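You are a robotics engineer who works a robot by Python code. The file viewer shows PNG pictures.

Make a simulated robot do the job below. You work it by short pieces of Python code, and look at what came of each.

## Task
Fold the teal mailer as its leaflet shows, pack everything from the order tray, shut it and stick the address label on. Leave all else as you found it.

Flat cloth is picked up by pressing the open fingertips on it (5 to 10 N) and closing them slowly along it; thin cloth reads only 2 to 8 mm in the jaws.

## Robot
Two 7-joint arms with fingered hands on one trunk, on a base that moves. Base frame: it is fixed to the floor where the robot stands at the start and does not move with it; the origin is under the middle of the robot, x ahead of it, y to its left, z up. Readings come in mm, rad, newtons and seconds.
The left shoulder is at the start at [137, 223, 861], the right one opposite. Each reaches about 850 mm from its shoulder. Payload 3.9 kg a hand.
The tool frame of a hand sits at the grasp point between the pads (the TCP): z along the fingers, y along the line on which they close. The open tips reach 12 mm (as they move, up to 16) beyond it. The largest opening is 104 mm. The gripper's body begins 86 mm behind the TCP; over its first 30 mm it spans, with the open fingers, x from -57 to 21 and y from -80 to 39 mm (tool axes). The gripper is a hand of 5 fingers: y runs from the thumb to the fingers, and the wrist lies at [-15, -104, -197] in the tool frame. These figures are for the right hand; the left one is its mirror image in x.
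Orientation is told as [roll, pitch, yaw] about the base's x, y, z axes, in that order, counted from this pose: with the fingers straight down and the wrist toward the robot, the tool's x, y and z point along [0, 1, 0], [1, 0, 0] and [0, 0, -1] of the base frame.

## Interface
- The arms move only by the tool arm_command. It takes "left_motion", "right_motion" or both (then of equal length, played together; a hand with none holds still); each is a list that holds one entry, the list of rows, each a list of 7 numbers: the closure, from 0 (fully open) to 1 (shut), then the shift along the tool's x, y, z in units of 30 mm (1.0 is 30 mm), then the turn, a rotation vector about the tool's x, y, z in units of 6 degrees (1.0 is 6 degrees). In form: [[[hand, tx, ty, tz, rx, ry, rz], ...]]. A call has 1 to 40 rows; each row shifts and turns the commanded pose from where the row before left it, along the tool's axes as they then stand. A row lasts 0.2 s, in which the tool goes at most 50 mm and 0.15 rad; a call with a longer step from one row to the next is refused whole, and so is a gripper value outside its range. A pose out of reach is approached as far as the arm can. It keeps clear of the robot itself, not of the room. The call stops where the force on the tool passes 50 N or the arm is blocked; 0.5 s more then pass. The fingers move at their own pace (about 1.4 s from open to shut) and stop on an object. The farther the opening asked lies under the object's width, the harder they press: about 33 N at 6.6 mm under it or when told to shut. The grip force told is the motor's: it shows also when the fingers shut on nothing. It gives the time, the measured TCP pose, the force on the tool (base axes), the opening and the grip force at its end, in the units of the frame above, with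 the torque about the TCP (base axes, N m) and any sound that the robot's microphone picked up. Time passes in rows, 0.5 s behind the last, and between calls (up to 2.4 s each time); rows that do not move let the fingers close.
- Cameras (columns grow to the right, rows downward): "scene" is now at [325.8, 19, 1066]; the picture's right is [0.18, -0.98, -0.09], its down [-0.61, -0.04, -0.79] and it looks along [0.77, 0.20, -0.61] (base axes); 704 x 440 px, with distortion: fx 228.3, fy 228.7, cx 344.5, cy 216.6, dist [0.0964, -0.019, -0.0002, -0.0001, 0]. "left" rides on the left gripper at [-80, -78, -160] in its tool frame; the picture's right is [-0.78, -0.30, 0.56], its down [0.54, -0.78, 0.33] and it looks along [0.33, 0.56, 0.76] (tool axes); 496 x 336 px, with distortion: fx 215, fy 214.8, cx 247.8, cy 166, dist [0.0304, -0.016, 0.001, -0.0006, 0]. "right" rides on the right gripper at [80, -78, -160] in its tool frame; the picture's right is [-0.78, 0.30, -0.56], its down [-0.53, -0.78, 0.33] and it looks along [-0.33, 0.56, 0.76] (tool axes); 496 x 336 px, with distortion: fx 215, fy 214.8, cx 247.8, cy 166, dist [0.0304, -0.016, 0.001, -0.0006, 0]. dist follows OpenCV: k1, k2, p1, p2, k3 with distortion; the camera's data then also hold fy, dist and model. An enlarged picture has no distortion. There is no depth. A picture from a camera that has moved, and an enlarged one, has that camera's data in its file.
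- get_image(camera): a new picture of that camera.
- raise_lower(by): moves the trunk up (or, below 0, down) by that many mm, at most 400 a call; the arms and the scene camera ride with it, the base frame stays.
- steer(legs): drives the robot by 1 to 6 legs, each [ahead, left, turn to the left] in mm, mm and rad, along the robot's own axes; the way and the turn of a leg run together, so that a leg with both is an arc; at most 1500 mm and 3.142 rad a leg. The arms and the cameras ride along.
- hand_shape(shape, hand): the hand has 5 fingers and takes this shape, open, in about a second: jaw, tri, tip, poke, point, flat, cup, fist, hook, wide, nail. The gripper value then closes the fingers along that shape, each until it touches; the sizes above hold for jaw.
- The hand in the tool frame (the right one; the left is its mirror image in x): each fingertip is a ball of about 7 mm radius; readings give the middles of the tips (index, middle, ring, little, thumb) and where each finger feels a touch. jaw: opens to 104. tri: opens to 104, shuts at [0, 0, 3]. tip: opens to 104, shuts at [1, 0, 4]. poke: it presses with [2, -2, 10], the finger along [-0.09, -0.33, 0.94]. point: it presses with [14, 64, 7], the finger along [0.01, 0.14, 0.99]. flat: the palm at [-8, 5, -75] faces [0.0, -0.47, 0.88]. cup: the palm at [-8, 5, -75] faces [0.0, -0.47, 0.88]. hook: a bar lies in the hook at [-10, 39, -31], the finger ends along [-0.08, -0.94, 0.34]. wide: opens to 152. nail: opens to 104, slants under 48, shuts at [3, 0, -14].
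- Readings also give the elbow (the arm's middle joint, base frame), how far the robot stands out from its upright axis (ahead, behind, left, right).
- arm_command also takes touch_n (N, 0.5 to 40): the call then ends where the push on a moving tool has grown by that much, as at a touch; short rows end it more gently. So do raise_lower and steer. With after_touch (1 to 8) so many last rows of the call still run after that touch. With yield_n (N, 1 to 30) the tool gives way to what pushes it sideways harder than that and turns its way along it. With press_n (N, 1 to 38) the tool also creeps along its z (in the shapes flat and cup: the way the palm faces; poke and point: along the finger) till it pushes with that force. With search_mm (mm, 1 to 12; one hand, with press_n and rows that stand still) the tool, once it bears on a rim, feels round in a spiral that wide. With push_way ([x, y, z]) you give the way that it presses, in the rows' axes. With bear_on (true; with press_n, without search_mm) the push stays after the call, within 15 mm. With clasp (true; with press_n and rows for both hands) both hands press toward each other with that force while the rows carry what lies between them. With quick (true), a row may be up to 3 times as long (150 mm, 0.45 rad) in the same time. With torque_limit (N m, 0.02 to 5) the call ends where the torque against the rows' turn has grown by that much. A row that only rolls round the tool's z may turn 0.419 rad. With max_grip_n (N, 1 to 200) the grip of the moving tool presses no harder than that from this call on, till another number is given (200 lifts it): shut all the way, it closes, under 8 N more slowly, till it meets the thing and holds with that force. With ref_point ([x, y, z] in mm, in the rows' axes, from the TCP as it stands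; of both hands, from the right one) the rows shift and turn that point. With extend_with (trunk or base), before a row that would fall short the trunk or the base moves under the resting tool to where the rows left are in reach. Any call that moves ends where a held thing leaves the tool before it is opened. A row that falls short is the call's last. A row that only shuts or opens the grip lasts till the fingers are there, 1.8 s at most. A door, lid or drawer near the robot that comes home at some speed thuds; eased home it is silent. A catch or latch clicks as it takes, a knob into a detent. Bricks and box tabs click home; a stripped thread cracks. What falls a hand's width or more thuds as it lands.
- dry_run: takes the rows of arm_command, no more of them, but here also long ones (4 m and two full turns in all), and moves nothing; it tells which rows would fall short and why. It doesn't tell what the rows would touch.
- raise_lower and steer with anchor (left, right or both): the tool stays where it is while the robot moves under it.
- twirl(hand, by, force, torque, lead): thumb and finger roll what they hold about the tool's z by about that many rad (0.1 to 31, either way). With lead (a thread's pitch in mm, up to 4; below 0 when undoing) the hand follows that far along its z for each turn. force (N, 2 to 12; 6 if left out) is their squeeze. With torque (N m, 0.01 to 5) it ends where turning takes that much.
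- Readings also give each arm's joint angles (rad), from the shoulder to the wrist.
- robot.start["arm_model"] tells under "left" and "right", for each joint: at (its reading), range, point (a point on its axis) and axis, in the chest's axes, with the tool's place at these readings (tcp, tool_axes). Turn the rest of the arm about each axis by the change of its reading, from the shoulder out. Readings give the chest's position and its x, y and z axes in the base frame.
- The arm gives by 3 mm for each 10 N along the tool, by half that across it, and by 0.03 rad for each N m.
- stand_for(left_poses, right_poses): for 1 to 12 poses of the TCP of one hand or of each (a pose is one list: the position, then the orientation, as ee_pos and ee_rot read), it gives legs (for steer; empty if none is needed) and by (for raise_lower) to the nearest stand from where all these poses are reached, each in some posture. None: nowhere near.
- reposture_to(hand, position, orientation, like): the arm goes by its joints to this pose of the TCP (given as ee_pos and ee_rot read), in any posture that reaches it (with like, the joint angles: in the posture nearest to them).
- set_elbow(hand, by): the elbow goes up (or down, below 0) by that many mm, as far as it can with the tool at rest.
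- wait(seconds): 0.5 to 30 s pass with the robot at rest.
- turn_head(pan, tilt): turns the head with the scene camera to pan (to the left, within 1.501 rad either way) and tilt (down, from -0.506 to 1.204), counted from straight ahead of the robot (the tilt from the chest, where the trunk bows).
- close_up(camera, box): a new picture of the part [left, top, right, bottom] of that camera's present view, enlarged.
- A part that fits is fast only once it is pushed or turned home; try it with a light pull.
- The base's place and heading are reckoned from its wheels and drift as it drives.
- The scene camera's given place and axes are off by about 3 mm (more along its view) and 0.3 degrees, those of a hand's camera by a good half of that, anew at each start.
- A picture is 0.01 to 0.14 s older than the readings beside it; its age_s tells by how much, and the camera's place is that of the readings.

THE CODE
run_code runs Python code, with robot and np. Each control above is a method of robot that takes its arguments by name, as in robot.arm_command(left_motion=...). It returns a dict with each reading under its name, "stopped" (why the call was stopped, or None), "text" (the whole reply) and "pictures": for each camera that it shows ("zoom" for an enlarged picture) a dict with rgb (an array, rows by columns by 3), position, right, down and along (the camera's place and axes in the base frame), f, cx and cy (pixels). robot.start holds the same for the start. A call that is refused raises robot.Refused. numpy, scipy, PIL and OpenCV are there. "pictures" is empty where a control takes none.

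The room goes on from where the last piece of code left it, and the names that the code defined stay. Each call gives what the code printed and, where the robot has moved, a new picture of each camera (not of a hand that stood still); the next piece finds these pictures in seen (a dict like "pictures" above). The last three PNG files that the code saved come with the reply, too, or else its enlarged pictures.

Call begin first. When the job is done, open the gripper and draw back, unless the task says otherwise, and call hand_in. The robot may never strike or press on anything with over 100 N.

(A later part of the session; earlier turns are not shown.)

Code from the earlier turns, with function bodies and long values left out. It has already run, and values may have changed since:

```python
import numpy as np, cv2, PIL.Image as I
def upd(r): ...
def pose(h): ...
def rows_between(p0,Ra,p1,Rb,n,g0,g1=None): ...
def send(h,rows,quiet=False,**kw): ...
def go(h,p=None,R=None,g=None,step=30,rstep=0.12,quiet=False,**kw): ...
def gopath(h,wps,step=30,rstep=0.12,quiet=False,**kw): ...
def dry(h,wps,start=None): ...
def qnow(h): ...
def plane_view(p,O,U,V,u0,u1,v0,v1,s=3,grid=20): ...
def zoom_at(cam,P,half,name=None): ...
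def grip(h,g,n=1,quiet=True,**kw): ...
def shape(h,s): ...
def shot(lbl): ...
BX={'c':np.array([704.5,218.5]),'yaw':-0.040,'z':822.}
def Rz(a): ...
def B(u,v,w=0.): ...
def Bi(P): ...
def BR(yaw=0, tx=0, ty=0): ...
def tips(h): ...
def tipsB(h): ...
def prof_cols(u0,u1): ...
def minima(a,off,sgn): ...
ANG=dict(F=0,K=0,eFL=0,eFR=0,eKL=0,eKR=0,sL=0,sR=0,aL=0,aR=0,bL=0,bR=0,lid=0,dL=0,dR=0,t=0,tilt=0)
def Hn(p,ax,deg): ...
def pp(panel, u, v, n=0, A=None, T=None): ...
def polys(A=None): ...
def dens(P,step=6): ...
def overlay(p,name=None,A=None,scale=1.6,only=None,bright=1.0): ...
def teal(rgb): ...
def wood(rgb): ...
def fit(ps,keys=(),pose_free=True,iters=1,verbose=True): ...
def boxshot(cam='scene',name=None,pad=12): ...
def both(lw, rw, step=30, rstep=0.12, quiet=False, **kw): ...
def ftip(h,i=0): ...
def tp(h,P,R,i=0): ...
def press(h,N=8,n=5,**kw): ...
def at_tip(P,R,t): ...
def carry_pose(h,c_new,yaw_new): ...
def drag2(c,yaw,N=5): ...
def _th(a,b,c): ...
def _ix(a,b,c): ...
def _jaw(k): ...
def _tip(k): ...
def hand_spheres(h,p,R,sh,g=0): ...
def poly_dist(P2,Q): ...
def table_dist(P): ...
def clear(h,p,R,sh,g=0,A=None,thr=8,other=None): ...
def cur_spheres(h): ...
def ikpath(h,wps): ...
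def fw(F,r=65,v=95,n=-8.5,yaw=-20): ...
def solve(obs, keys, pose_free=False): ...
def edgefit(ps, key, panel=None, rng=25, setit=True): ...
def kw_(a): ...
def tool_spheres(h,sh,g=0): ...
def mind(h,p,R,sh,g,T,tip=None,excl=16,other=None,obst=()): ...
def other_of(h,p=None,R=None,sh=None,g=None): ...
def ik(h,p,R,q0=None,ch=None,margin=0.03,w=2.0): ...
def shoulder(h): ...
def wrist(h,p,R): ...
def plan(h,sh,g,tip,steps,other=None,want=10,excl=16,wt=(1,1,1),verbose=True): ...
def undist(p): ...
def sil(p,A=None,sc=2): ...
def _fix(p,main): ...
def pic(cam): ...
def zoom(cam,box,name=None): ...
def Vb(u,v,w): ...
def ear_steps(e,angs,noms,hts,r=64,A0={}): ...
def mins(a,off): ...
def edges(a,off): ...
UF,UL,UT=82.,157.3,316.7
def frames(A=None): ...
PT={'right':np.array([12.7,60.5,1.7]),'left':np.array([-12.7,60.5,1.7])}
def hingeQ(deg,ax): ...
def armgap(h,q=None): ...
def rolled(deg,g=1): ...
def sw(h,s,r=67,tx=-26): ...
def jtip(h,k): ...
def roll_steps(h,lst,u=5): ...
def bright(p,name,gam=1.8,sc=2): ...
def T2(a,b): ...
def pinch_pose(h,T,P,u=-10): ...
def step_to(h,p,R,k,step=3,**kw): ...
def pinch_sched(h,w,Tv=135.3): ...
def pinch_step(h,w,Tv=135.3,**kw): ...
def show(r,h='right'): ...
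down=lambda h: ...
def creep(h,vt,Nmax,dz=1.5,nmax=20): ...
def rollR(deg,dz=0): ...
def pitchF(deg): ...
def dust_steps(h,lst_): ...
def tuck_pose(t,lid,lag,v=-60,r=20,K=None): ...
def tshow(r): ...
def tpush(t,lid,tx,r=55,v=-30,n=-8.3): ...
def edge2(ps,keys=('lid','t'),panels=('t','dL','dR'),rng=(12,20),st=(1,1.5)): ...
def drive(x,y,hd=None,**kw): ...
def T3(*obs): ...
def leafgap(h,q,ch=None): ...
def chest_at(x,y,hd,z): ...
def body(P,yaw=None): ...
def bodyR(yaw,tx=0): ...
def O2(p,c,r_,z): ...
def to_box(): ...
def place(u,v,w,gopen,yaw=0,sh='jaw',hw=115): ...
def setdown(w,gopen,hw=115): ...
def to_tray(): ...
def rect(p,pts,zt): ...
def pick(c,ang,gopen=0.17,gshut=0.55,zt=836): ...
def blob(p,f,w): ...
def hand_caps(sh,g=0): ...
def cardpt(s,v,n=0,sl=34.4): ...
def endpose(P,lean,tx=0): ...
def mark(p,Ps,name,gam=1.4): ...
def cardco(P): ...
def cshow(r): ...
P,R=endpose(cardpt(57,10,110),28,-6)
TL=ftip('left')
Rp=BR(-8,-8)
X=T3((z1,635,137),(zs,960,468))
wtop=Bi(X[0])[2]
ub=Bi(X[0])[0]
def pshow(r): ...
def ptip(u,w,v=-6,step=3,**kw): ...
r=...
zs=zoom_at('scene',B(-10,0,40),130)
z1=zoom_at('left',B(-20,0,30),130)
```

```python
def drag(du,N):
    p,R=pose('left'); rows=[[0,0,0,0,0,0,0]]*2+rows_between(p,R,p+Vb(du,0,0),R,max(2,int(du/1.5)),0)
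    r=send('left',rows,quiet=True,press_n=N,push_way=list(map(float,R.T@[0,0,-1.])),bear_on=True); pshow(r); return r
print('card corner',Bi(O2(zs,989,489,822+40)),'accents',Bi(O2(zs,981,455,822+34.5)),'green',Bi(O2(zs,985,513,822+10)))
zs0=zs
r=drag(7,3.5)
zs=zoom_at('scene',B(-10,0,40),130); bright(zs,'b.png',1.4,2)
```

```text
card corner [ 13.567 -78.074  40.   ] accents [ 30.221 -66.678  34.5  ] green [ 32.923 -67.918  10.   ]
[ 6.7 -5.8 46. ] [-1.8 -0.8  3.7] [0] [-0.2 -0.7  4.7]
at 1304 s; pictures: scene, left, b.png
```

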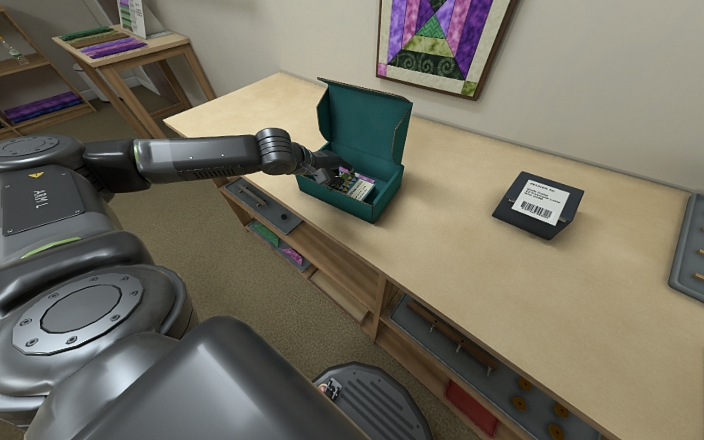

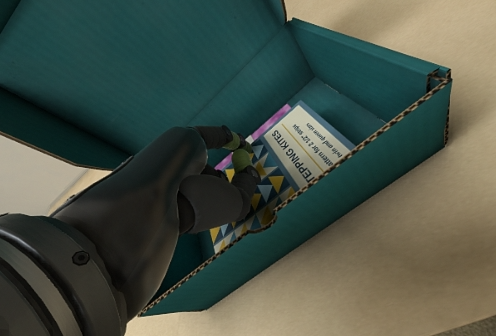

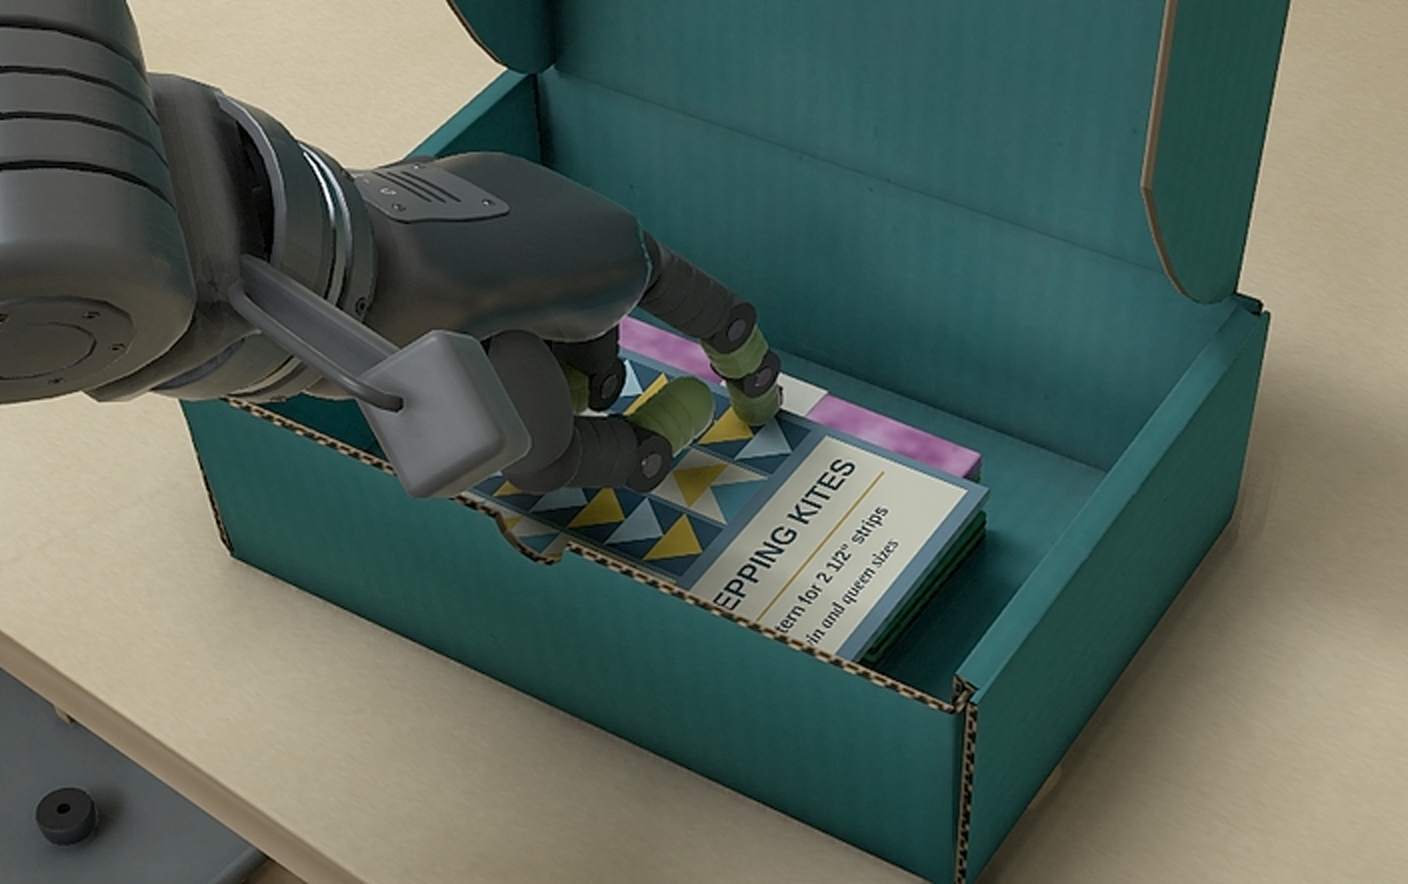

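```python
r=drag(6,3.5)
zs=zoom_at('scene',B(-10,0,40),130); bright(zs,'b.png',1.4,2)
```

```text
[17.9 -5.7 43.5] [ 1.3 -0.3  1.7] [0] [ 0.  -5.4  2. ]
at 1306 s; pictures: scene, left, b.png
```

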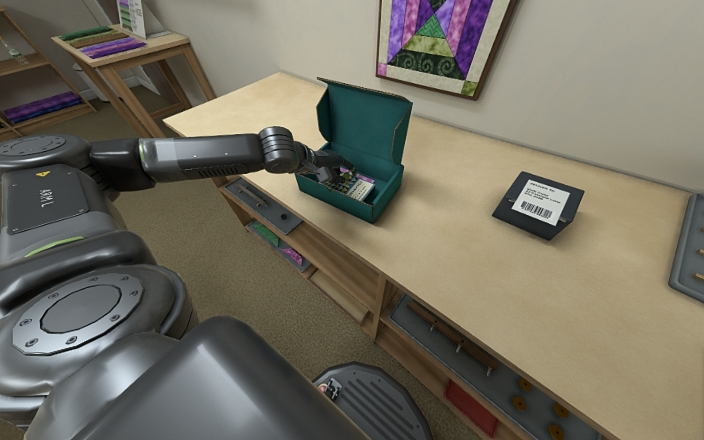

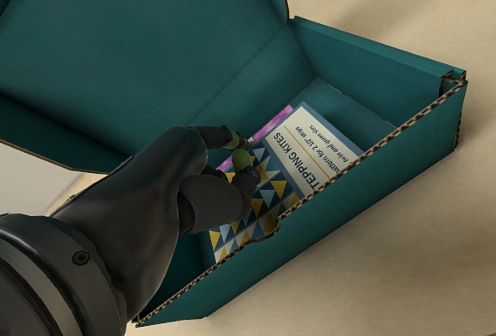

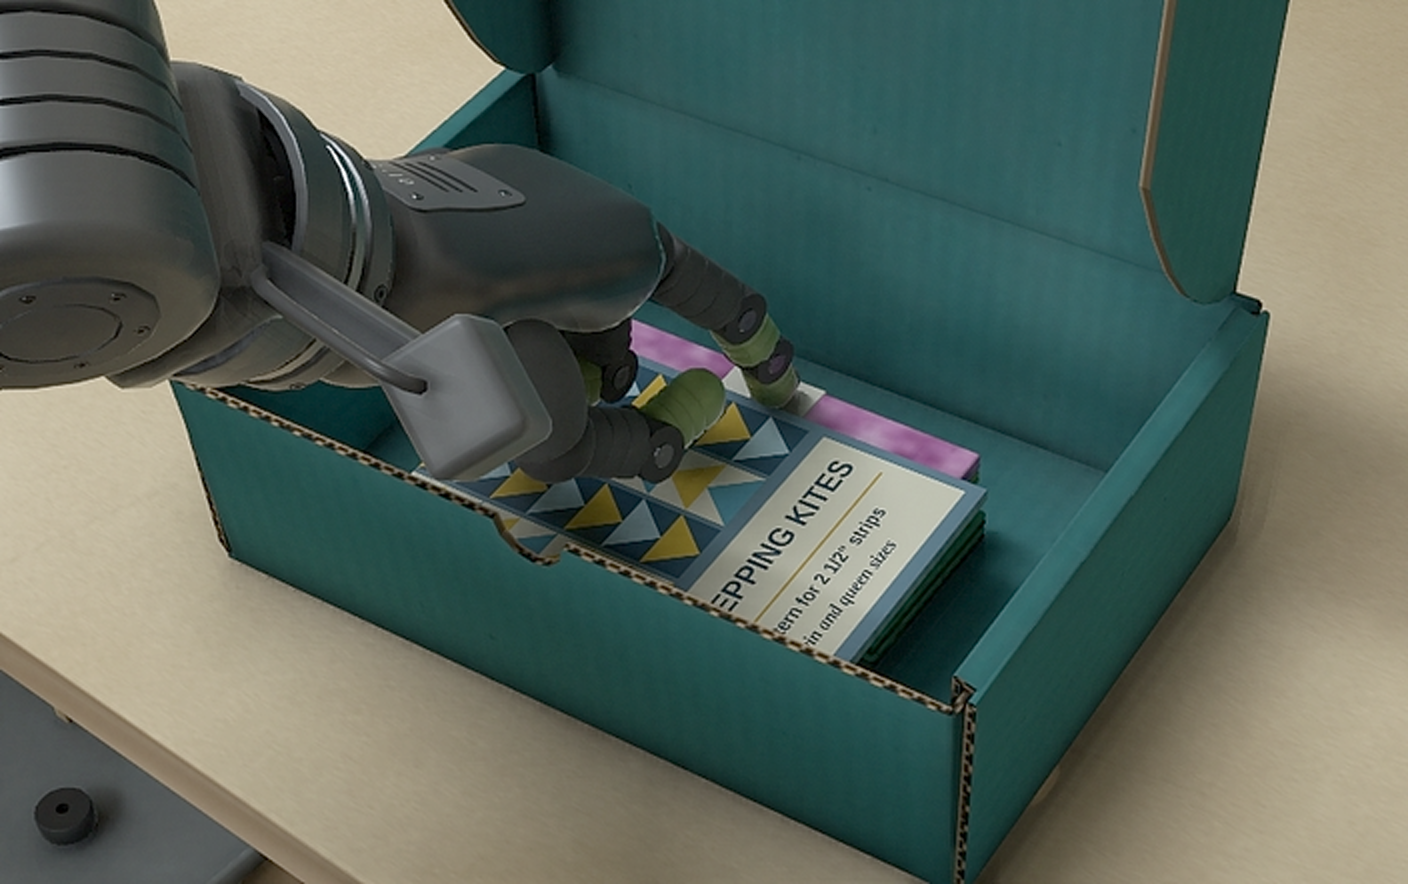

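```python
b=tipsB('left')[0]; TL=PT['left']
p,R=pose('left')
for d in ((-4,5),(-8,11),(-11,17),(-13,24),(-15,35)):
    r=go('left',p+Vb(d[0],0,d[1]),R,step=1.2,quiet=True); pshow(r)
r=go('left',at_tip(B(0,-6,130),R,TL),R,step=15,quiet=True)
z1=zoom('left',[200,130,420,336]); bright(z1,'a.png',1.4,2)
zs=zoom_at('scene',B(-10,0,40),130); bright(zs,'b.png',1.4,2)
```

```text
[10.7 -5.2 47.5] [ 0.1  0.4 -0.5] [] None 
[ 9.3 -6.1 56.9] [-0.1  0.5  0.8] [] None 
[ 5.7 -4.9 60.5] [-0.   0.8  0.9] [] None 
[ 3.3 -4.6 66.7] [0.3 0.2 0.2] [] None 
[ 0.7 -5.8 79.5] [-0.1 -0.1  0.6] [] None
at 1317 s; pictures: scene, left, a.png, b.png
```

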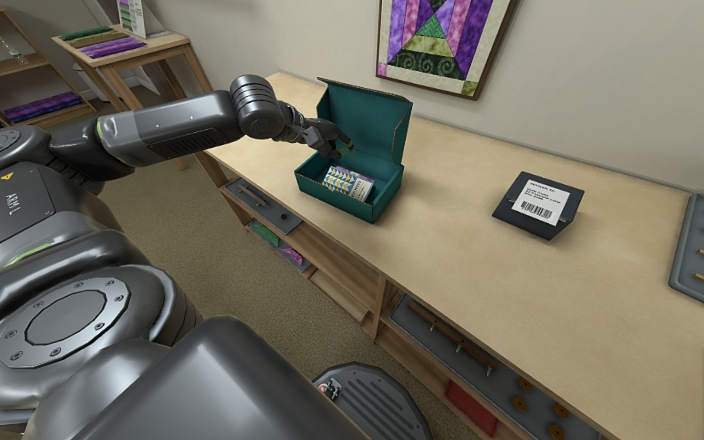

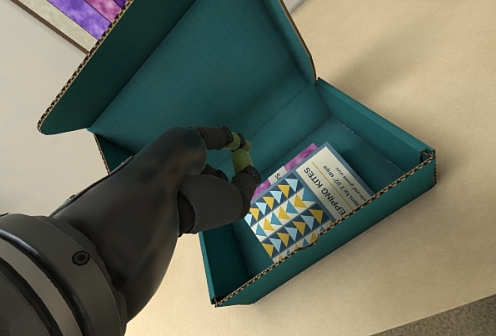

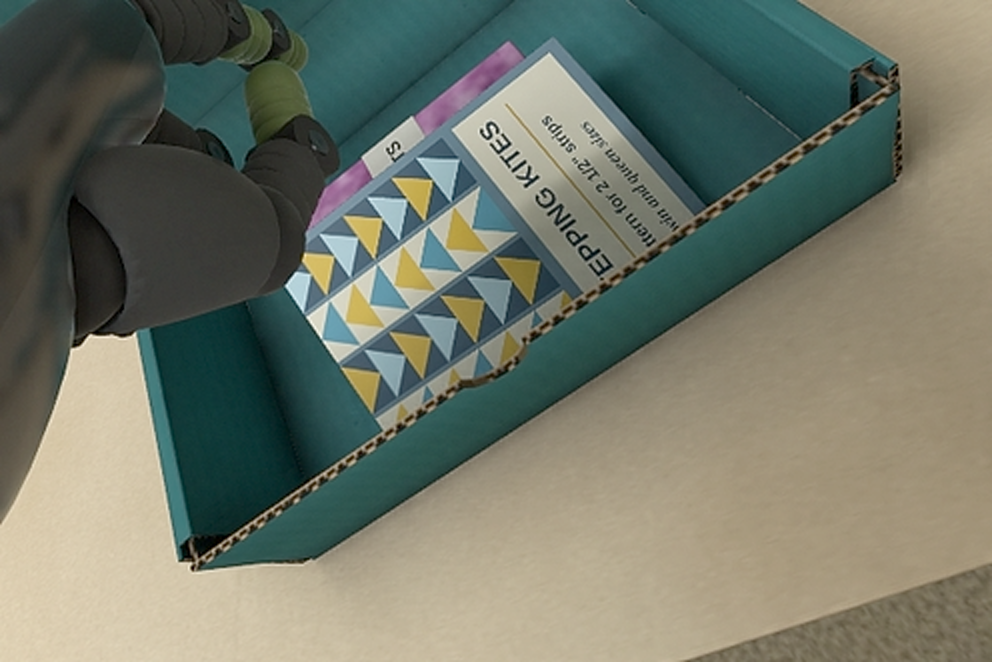

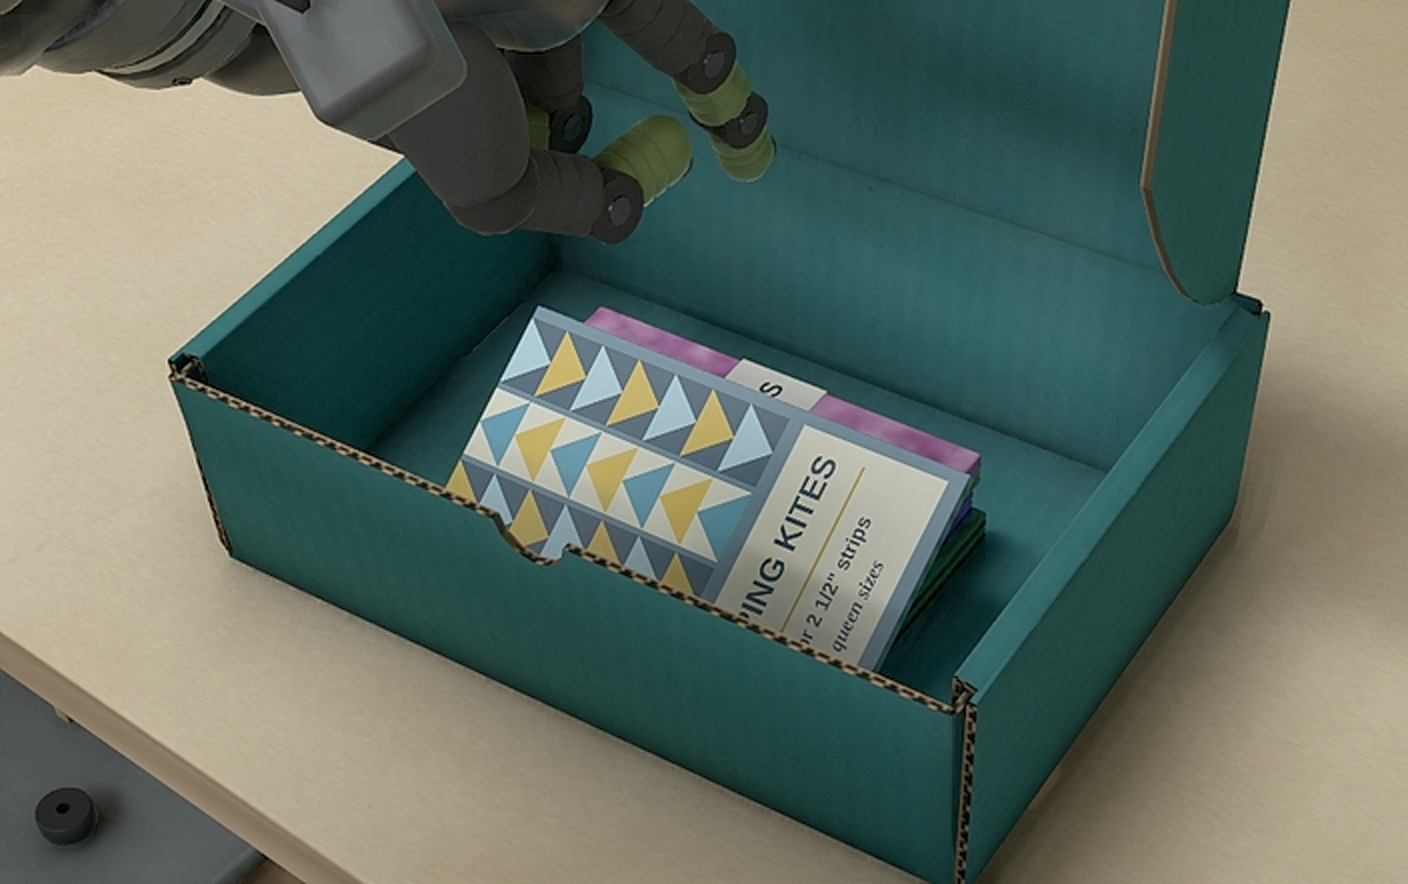

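```python
r=go('left',at_tip(B(-60,120,150),BR(-40,-8),TL),BR(-40,-8),step=20,quiet=True)
r=go('left',at_tip(B(0,230,140),BR(-85,-10),TL),BR(-85,-10),step=25,quiet=True)
THB=np.array([0,-60+52*0.35,2.5])
VT=40
def cl_pose(t,phi,K,tx,yaw=12,r=None,n=-8.3,v=None):
    A={'t':t,'K':K,'lid':phi+90-K}
    if r is None: r=57-7*np.radians(phi+t-56+tx)
    R=BR(yaw,tx); return at_tip(pp('t',UT+r,VT if v is None else v,n,A=A),R,THB),R,A,r
CS=[(60,-4,85,0),(70,0,86,-3),(80,5,88,-6),(82,13,90,-9),(82,22,91,-12),(84,32,91,-15),(90,42,91,-18),(97,50,91,-20),(102,57,91,-20),(102,65,91,-20),(100,70,91,-20)]
for c_ in CS:
    P,R,A,r_=cl_pose(*c_); print(c_,round(r_),np.round(Bi(P+R@THB)),'tip',np.round(Bi(pp('t',386,0,0,A=A)))[[0,2]],[x for x in clear('right',P,R,'jaw',0.35,A=A,thr=12)])
Pb=B(90.5,VT+8,50); Ab={'t':90,'K':91,'lid':41}
Wb=plan('left','point',0,PT['left'],[(Pb,Ab,(-95,-15,-10))],want=8)
for x,y,hd in [(150,200,0.085),(130,150,0.085),(130,100,0.2),(150,130,0.0),(110,150,0.0),(150,100,-0.1)]:
    ch=chest_at(x,y,hd,1112); q=np.array([1.9,0.4,-1.4,1.9,1.0,-1.7,1.4]); o=[]
    for c_ in (CS[0],CS[5],CS[-1]):
        q,e,er=ik('right',*cl_pose(*c_)[:2],q,ch); o.append((round(e),np.round(q[[3,5]],2).tolist()))
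    q,e,er=ik('left',*Wb[0],np.array([1.3,0.7,-1.1,0.9,2.3,-1.5,-1.3]),ch); print(x,y,hd,o,'left',round(e),np.round(q,1))
```

```text
(60, -4, 85, 0) 57 [ 57.  40. 272.] tip [ 42. 272.] [('thumb', 't', -0.3)]
(70, 0, 86, -3) 56 [ 38.  40. 260.] tip [ 22. 257.] [('thumb', 't', -0.3)]
(80, 5, 88, -6) 54 [ 17.  40. 246.] tip [  2. 239.] [('thumb', 't', -0.3)]
(82, 13, 90, -9) 53 [ -8.  40. 233.] tip [-23. 224.] [('thumb', 't', -0.3)]
(82, 22, 91, -12) 53 [-32.  40. 217.] tip [-46. 205.] [('thumb', 't', -0.3)]
(84, 32, 91, -15) 52 [-54.  40. 194.] tip [-66. 179.] [('thumb', 't', -0.3)]
(90, 42, 91, -18) 50 [-69.  40. 166.] tip [-77. 146.] [('thumb', 't', -0.3)]
(97, 50, 91, -20) 48 [-75.  40. 141.] tip [-79. 119.] [('index', 'lid', 11.6), ('thumb', 't', -0.3)]
(102, 57, 91, -20) 47 [-78.  40. 120.] tip [-78.  96.] [('index', 'lid', 7.6), ('thumb', 't', -0.3), ('rest', 'lid', 9.1)]
(102, 65, 91, -20) 46 [-82.  40.  99.] tip [-79.  74.] [('index', 'lid', 1.4), ('thumb', 't', -0.3), ('rest', 'lid', 2.3)]
(100, 70, 91, -20) 46 [-85.  40.  85.] tip [-81.  61.] [('index', 'lid', -3.4), ('thumb', 'F', 2.7), ('thumb', 't', -0.3), ('rest', 'lid', -2.8)]
[90. 48. 50.] [-85.  -5.  27.] -8.4 lid ik 0.0 0.0 [ 1.4  1.  -1.2  0.8  2.2 -1.3 -1.9]
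150 200 0.085 [(0, [0.95, -1.43]), (0, [1.85, -1.53]), (0, [2.05, -1.52])] left 0 [ 1.3  0.6 -1.2  1.4  1.5 -0.9 -1. ]
130 150 0.085 [(0, [0.53, -1.35]), (0, [1.65, -1.5]), (0, [1.85, -1.49])] left 0 [ 1.4  0.6 -1.2  1.2  1.7 -0.9 -1.2]
130 100 0.2 [(0, [0.47, -1.36]), (0, [1.6, -1.54]), (0, [1.79, -1.54])] left 0 [ 1.4  0.5 -1.2  1.   1.8 -0.9 -1.4]
150 130 0.0 [(3, [0.4, -1.26]), (0, [1.59, -1.34]), (0, [1.78, -1.38])] left 0 [ 1.3  0.8 -1.2  1.4  1.7 -0.9 -1.1]
110 150 0.0 [(15, [0.28, -1.2]), (0, [1.5, -1.25]), (0, [1.72, -1.27])] left 0 [ 1.3  0.7 -1.2  1.2  1.7 -0.9 -1.2]
150 100 -0.1 [(36, [0.61, -1.15]), (0, [1.39, -1.19]), (0, [1.61, -1.24])] left 0 [ 1.2  1.1 -1.1  1.5  1.8 -0.8 -1.2]
at 1321 s; pictures: scene, left
```

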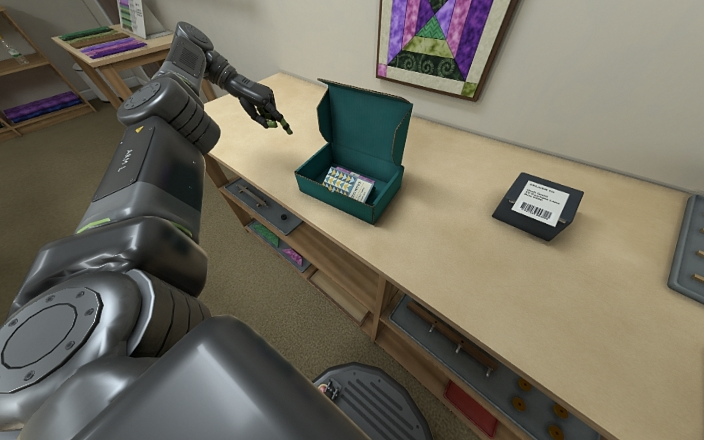

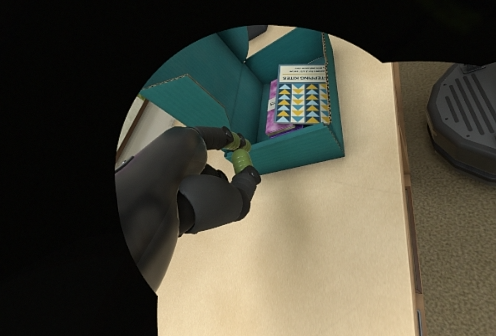

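```python
r=go('left',body((420,420,1050)),bodyR(-0.8,-10),step=25,quiet=True); print(r['left_joint angles'])
r=drive(165,215,0.085)
r=upd(robot.turn_head(pan=0.0,tilt=0.8))
z=boxshot(pad=25); fit(z,[]); overlay(z,'a.png',scale=1.3,bright=1.4)
Pb=B(90.5,VT+8,50); T_=frames(Ab); res=[]
for yaw in range(-130,-69,10):
    for tx in range(-35,11,9):
        for ty in range(-40,11,10):
            R=BR(yaw,tx,ty); p=at_tip(Pb,R,PT['left']); d,n=mind('left',p,R,'point',0,T_,PT['left'],14); L=np.linalg.norm(wrist('left',p,R)-shoulder('left'))
            res.append((round(float(d),1),n,yaw,tx,ty,round(L)))
for x in sorted([x for x in res if x[5]<608],reverse=True)[:8]: print(x)
print(sorted(res,reverse=True)[:5])
```

```text
[1.599, 1.58, -1.103, 1.716, 2.107, -1.29, -0.625]
base [164.9, 214.5, 0.083] None
fit c [687.204 228.34 ] yaw 0.0858 {} score 0.92
(-1.5, 'lid', -100, 10, 10, 597)
(-1.8, 'lid', -70, 10, -10, 594)
(-2.7, 'lid', -90, 1, 0, 607)
(-3.0, 'lid', -80, 10, 0, 587)
(-3.4, 'lid', -100, 1, 10, 600)
(-3.4, 'K', -100, -8, 10, 606)
(-4.3, 'lid', -90, -8, 0, 607)
(-4.5, 'lid', -90, 10, 10, 575)
[(13.3, 'K', -130, -26, -40, 856), (13.2, 'table', -120, -35, -40, 845), (13.2, 'table', -130, -35, -40, 866), (13.1, 'K', -120, -26, -40, 836), (13.1, 'K', -130, -35, -30, 847)]
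at 1328 s; pictures: scene, right, left, a.png
```

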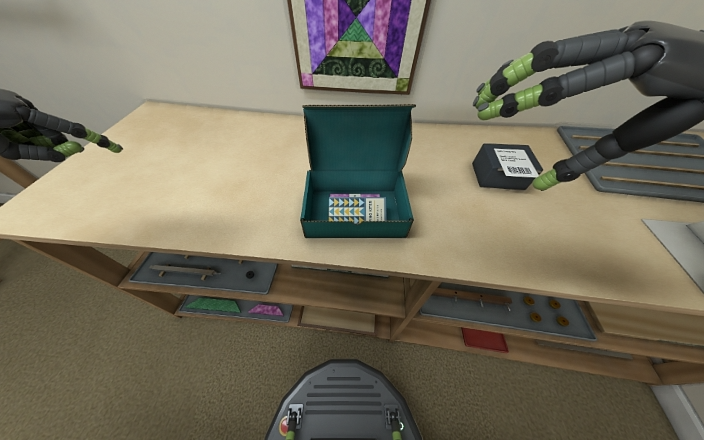

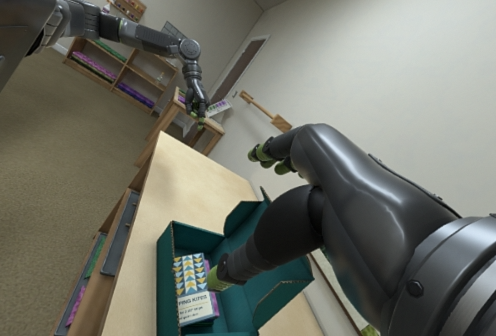

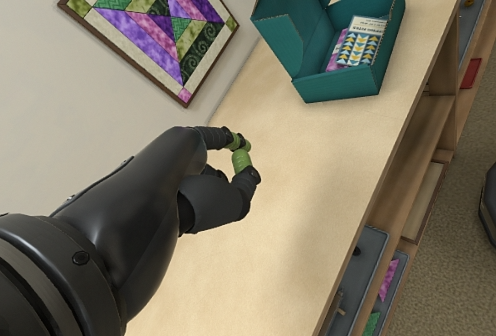

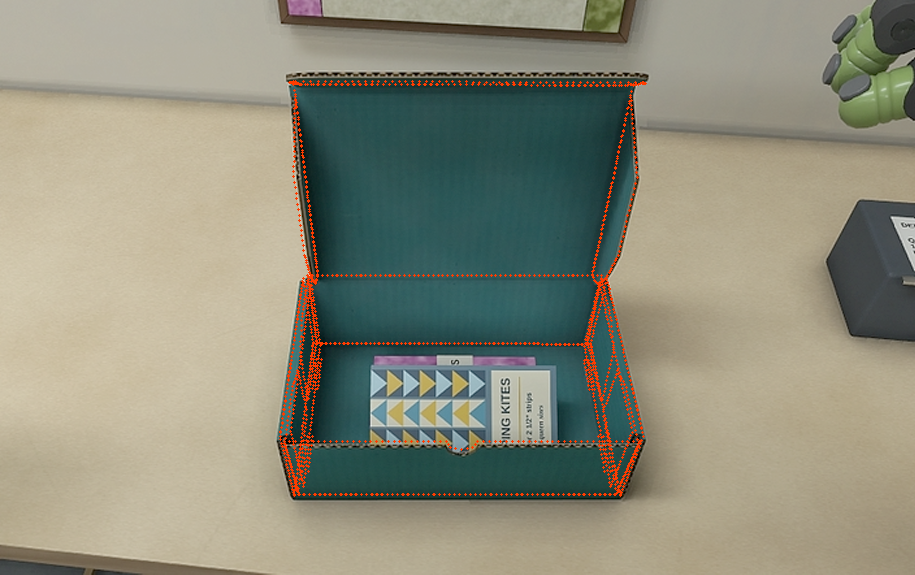

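```python
ANG.update(t=58,lid=0); zl=undist(pic('left'))
fit([z,zl],['lid','t']); overlay(z,'a.png',scale=1.3,bright=1.4)
JI=np.array([-6,59,3.]); VT=45
Pb=B(90.5,VT+8,48); T_=frames(Ab); res=[]
for yaw in range(-95,-39,8):
    for tx in range(-24,17,8):
        for ty in range(-24,9,8):
            R=BR(yaw,tx,ty); p=at_tip(Pb,R,JI); d,n=mind('left',p,R,'jaw',0,T_,JI,12); L=np.linalg.norm(wrist('left',p,R)-shoulder('left'))
            res.append((round(float(d),1),n,yaw,tx,ty,round(L)))
for x in sorted([x for x in res if x[5]<590],reverse=True)[:10]: print(x)
```

```text
fit c [684.455 227.948] yaw 0.0862 {'lid': 1.3, 't': 62.9} score 0.929
(6.1, 'aL', -47, 16, -24, 576)
(6.1, 'K', -55, 8, -24, 580)
(5.7, 'K', -55, 16, -16, 580)
(5.4, 'K', -47, 8, -24, 556)
(5.0, 'K', -55, 0, -24, 566)
(4.9, 'K', -63, 8, -16, 582)
(4.9, 'K', -63, -8, -24, 585)
(4.6, 'K', -55, 8, -16, 560)
(4.2, 'K', -47, 0, -24, 540)
(4.2, 'K', -55, 16, -8, 562)
at 1328 s; pictures: a.png
```

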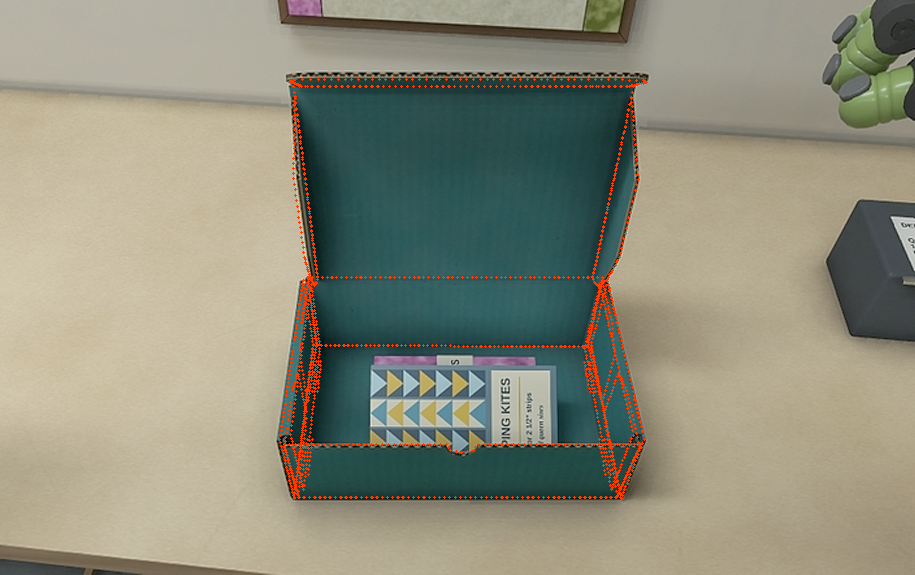

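```python
ANG.update(t=59,lid=0.5,K=85.3)
shape('left','jaw')
r=grip('right',0.35,3,max_grip_n=200); THB=ftip('right',4); print(THB)
CS=[(59,-4,85,0),(70,0,86,-3),(80,5,88,-6),(82,13,90,-9),(82,22,91,-12),(84,32,91,-15),(90,42,91,-18),(97,50,91,-21),(102,57,91,-23),(102,65,91,-24),(100,70,91,-24)]
P,R,A,r_=cl_pose(*CS[0],n=-20)
print(dry('right',[(B(0,-120,340),BR(30,-10)),(P+[0,0,45],R),(P,R)]+[cl_pose(*c_)[:2] for c_ in CS]).split('\n')[0])
r=gopath('right',[(B(0,-120,340),BR(30,-10)),(P+[0,0,45],R)],step=25,quiet=True)
r=go('right',P,R,step=8,touch_n=2.5,quiet=True); show(r)
def cshot(A,name='a.png',keys=('lid','t')):
    ANG.update(A); z=boxshot(pad=25); zr=undist(pic('right')); zl=undist(pic('left'))
    overlay(z,name,scale=1.3,bright=1.4); overlay(zr,'b.png',scale=1.8,bright=1.4); overlay(zl,'c.png',scale=1.8,bright=1.4); return z,zr,zl
r=gopath('right',[cl_pose(*c_)[:2] for c_ in CS[:4]],step=3,quiet=True); show(r)
z,zr,zl=cshot(cl_pose(*CS[3])[2])
```

```text
[  0.2 -41.8   3. ]
every row is in reach
F [-0.9  0.6  0.1] w 69.1 gf 0.0 mid [146.6  46.9 280.7] thumb [ 62.9  41.  282.1] []  []
F [0.  0.3 2.1] w 69.2 gf 0.1 mid [ 75.6  50.6 246.4] thumb [ -7.6  44.3 234.3] [4]  []
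at 1349 s; pictures: scene, right, left, a.png, b.png, c.png
```

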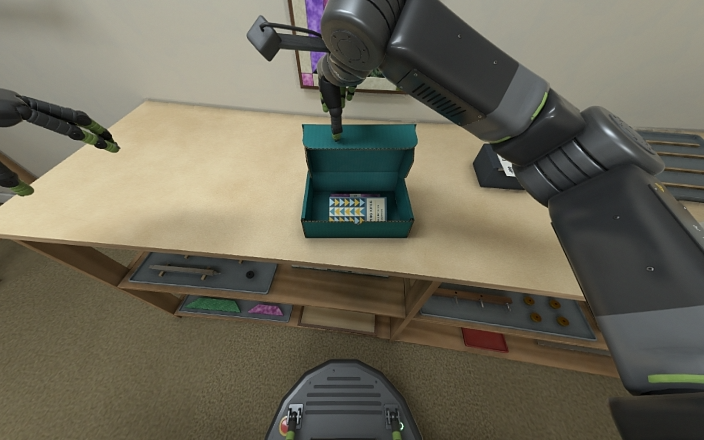

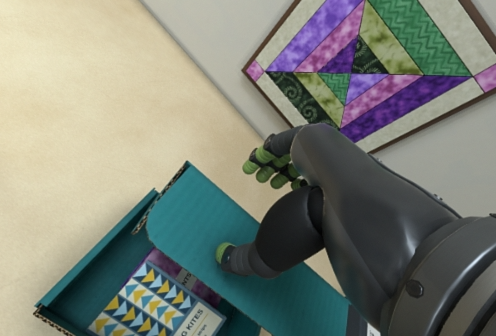

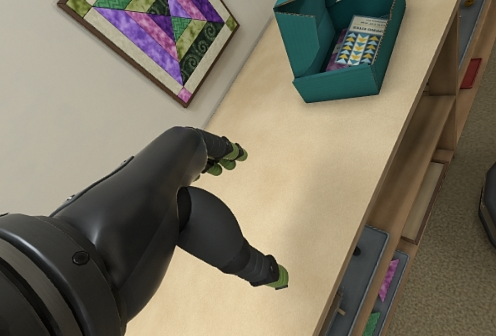

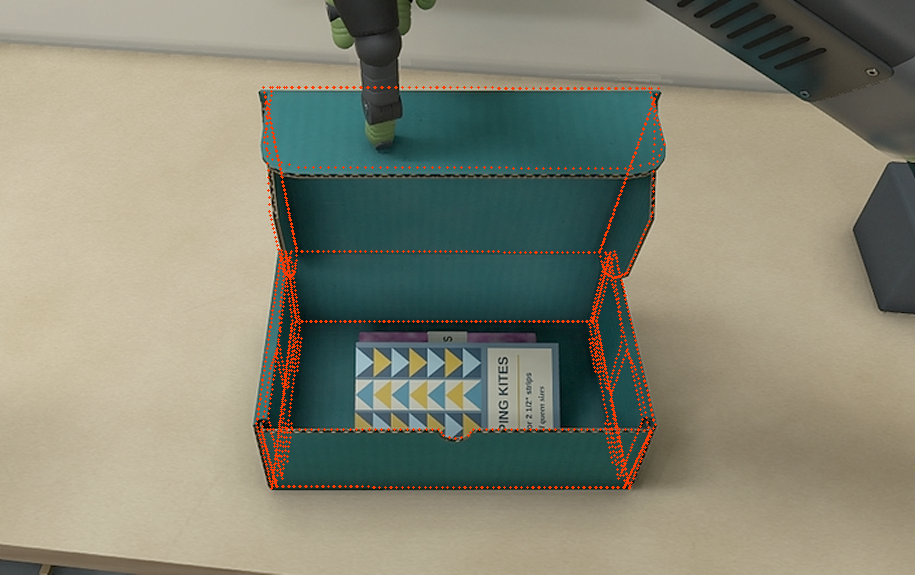

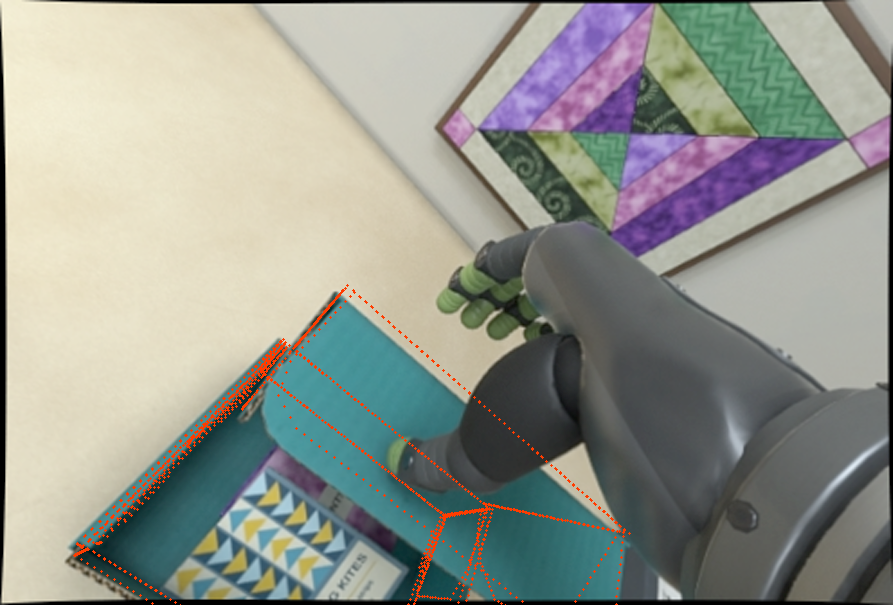

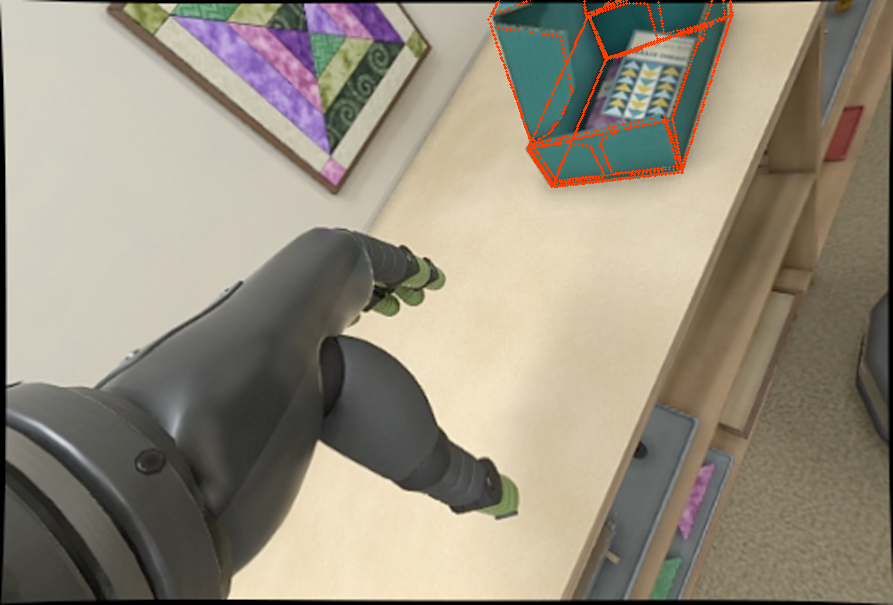

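```python
for c_ in CS[4:6]:
    r=go('right',*cl_pose(*c_)[:2],step=3,quiet=True); show(r)
ANG.update(cl_pose(*CS[5])[2]); z=boxshot(pad=25); zl=zoom('left',[230,0,440,130]); fit([z,zl],['lid','t'])
overlay(z,'a.png',scale=1.3,bright=1.4); bright(zl,'b.png',1.6,1.8)
zz=zoom_at('scene',B(20,-115,90),70); bright(zz,'c.png',1.6,1.2)
```

```text
F [-0.5  1.3  1.9] w 70.7 gf 0.0 mid [ 48.5  50.4 232.1] thumb [-34.6  43.9 216.2] [4]  []
F [-0.7 -0.4  2.8] w 67.6 gf 0.0 mid [ 29.1  51.9 216.3] thumb [-52.8  47.1 196. ] [4]  []
fit c [685.504 227.639] yaw 0.0869 {'lid': 30.3, 't': 87.0} score 0.918
at 1362 s; pictures: scene, right, a.png, b.png, c.png
```

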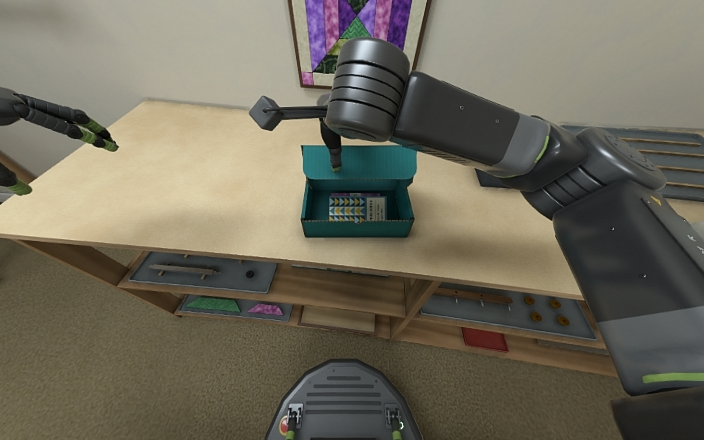

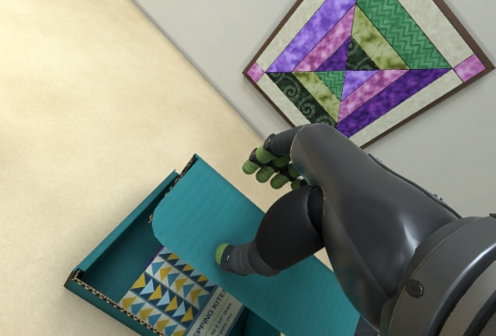

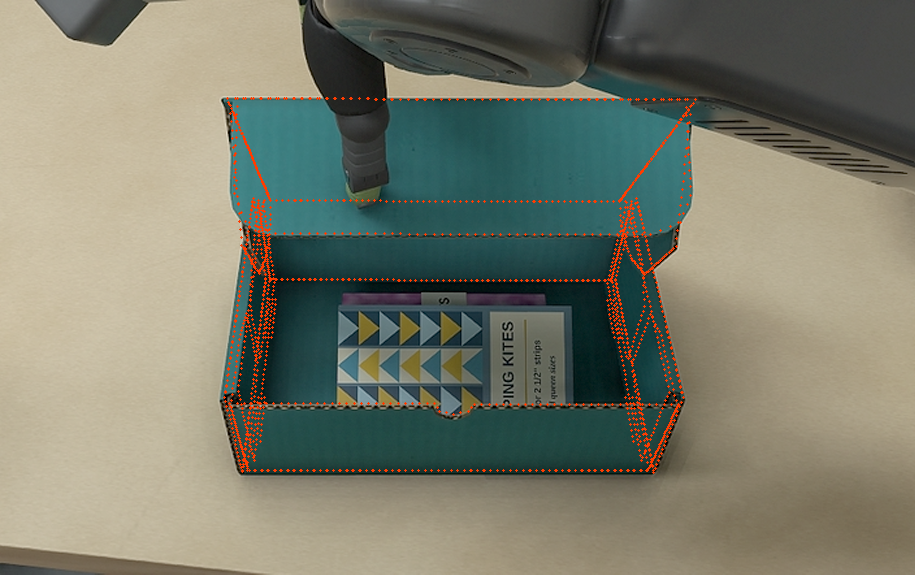

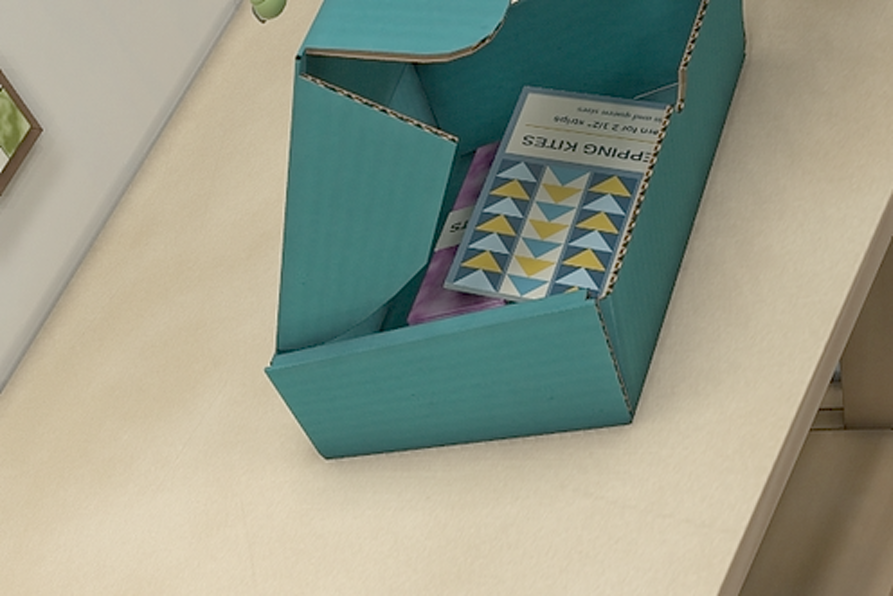

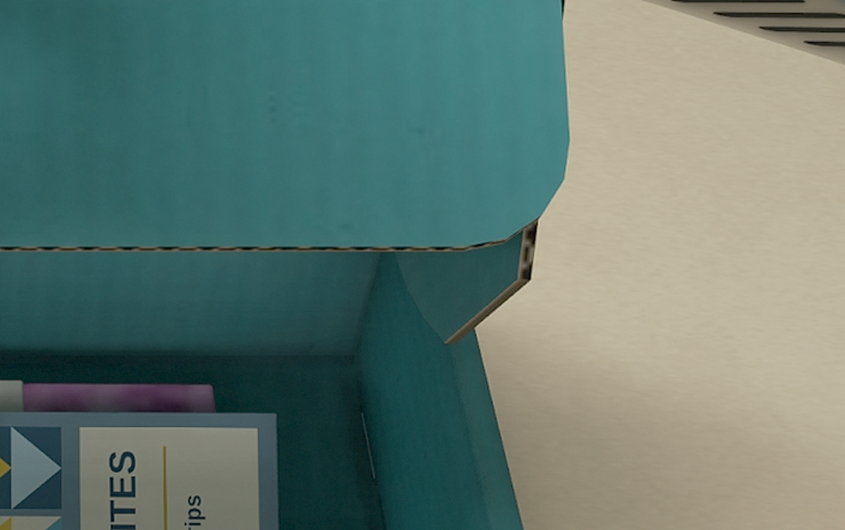

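```python
BX['c']=np.array([684.7,227.8])
r=go('right',*cl_pose(*CS[6])[:2],step=3,quiet=True); show(r)
ANG.update(cl_pose(*CS[6])[2])
JI=ftip('left',0); Rb=BR(-60,0,-15)
WB=[(at_tip(B(u,v,w),Rb,JI),Rb) for u,v,w in ((100,260,130),(104,120,120),(104,VT+8,100),(102,VT+8,48),(90.5,VT+8,48))]
for p,R in WB: print(clear('left',p,R,'jaw',0,thr=10,other=cur_spheres('right')))
print([(np.round(q,1).tolist(),e) for q,e,er in ikpath('left',WB)])
```

```text
F [-1.5  1.   1.9] w 67.4 gf 0.0 mid [ 11.5  49.4 187.9] thumb [-69.4  44.6 163.5] [4]  []
[]
[]
[]
[]
[('index', 'K', 1.7), ('index', 'lid', 4.0)]
[([1.6, 0.7, -1.3, 0.8, 2.0, -1.5, -0.8], np.float64(0.1)), ([1.6, 0.6, -1.3, 1.0, 2.0, -1.3, -0.5], np.float64(0.0)), ([1.6, 0.4, -1.4, 1.0, 1.9, -1.2, -0.4], np.float64(0.0)), ([1.5, 0.4, -1.4, 1.0, 1.9, -1.1, -0.5], np.float64(0.0)), ([1.5, 0.5, -1.4, 1.1, 1.9, -1.1, -0.5], np.float64(0.0))]
at 1367 s; pictures: scene, right
```

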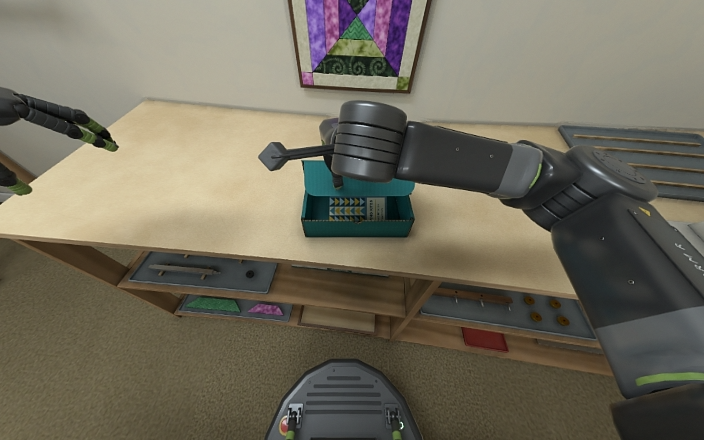

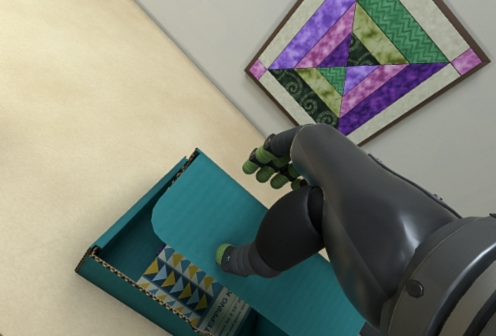

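```python
r=gopath('left',WB[:3],step=22,quiet=True); show(r,'left')
r=go('left',*WB[3],step=10,touch_n=3,quiet=True); print(np.round(tipsB('left')[0],1))
r=go('left',*WB[4],step=2,quiet=True); show(r,'left'); print(np.round(tipsB('left')[0],1),r.get('left_touch'))
z=boxshot(pad=25); fit([z],['lid','t']); overlay(z,'a.png',scale=1.3,bright=1.4)
overlay(undist(pic('right')),'b.png',scale=1.8,bright=1.4); overlay(undist(pic('left')),'c.png',scale=1.8,bright=1.4)
```

```text
F [-0.3 -0.4 -0.2] w 95.5 gf 0.3 mid [118.2  59.9  94.6] thumb [ 50.3 157.2 100.6] []  []
[103.6  52.8  48.4]
F [ 1.1  0.3 -0.6] w 95.5 gf 0.0 mid [104.9  60.5  42.3] thumb [ 37.9 158.4  48.5] []  []
[90.4 53.6 48. ] None
fit c [684.299 228.232] yaw 0.084 {'lid': 40.9, 't': 83.7} score 0.962
at 1386 s; pictures: scene, left, a.png, b.png, c.png
```

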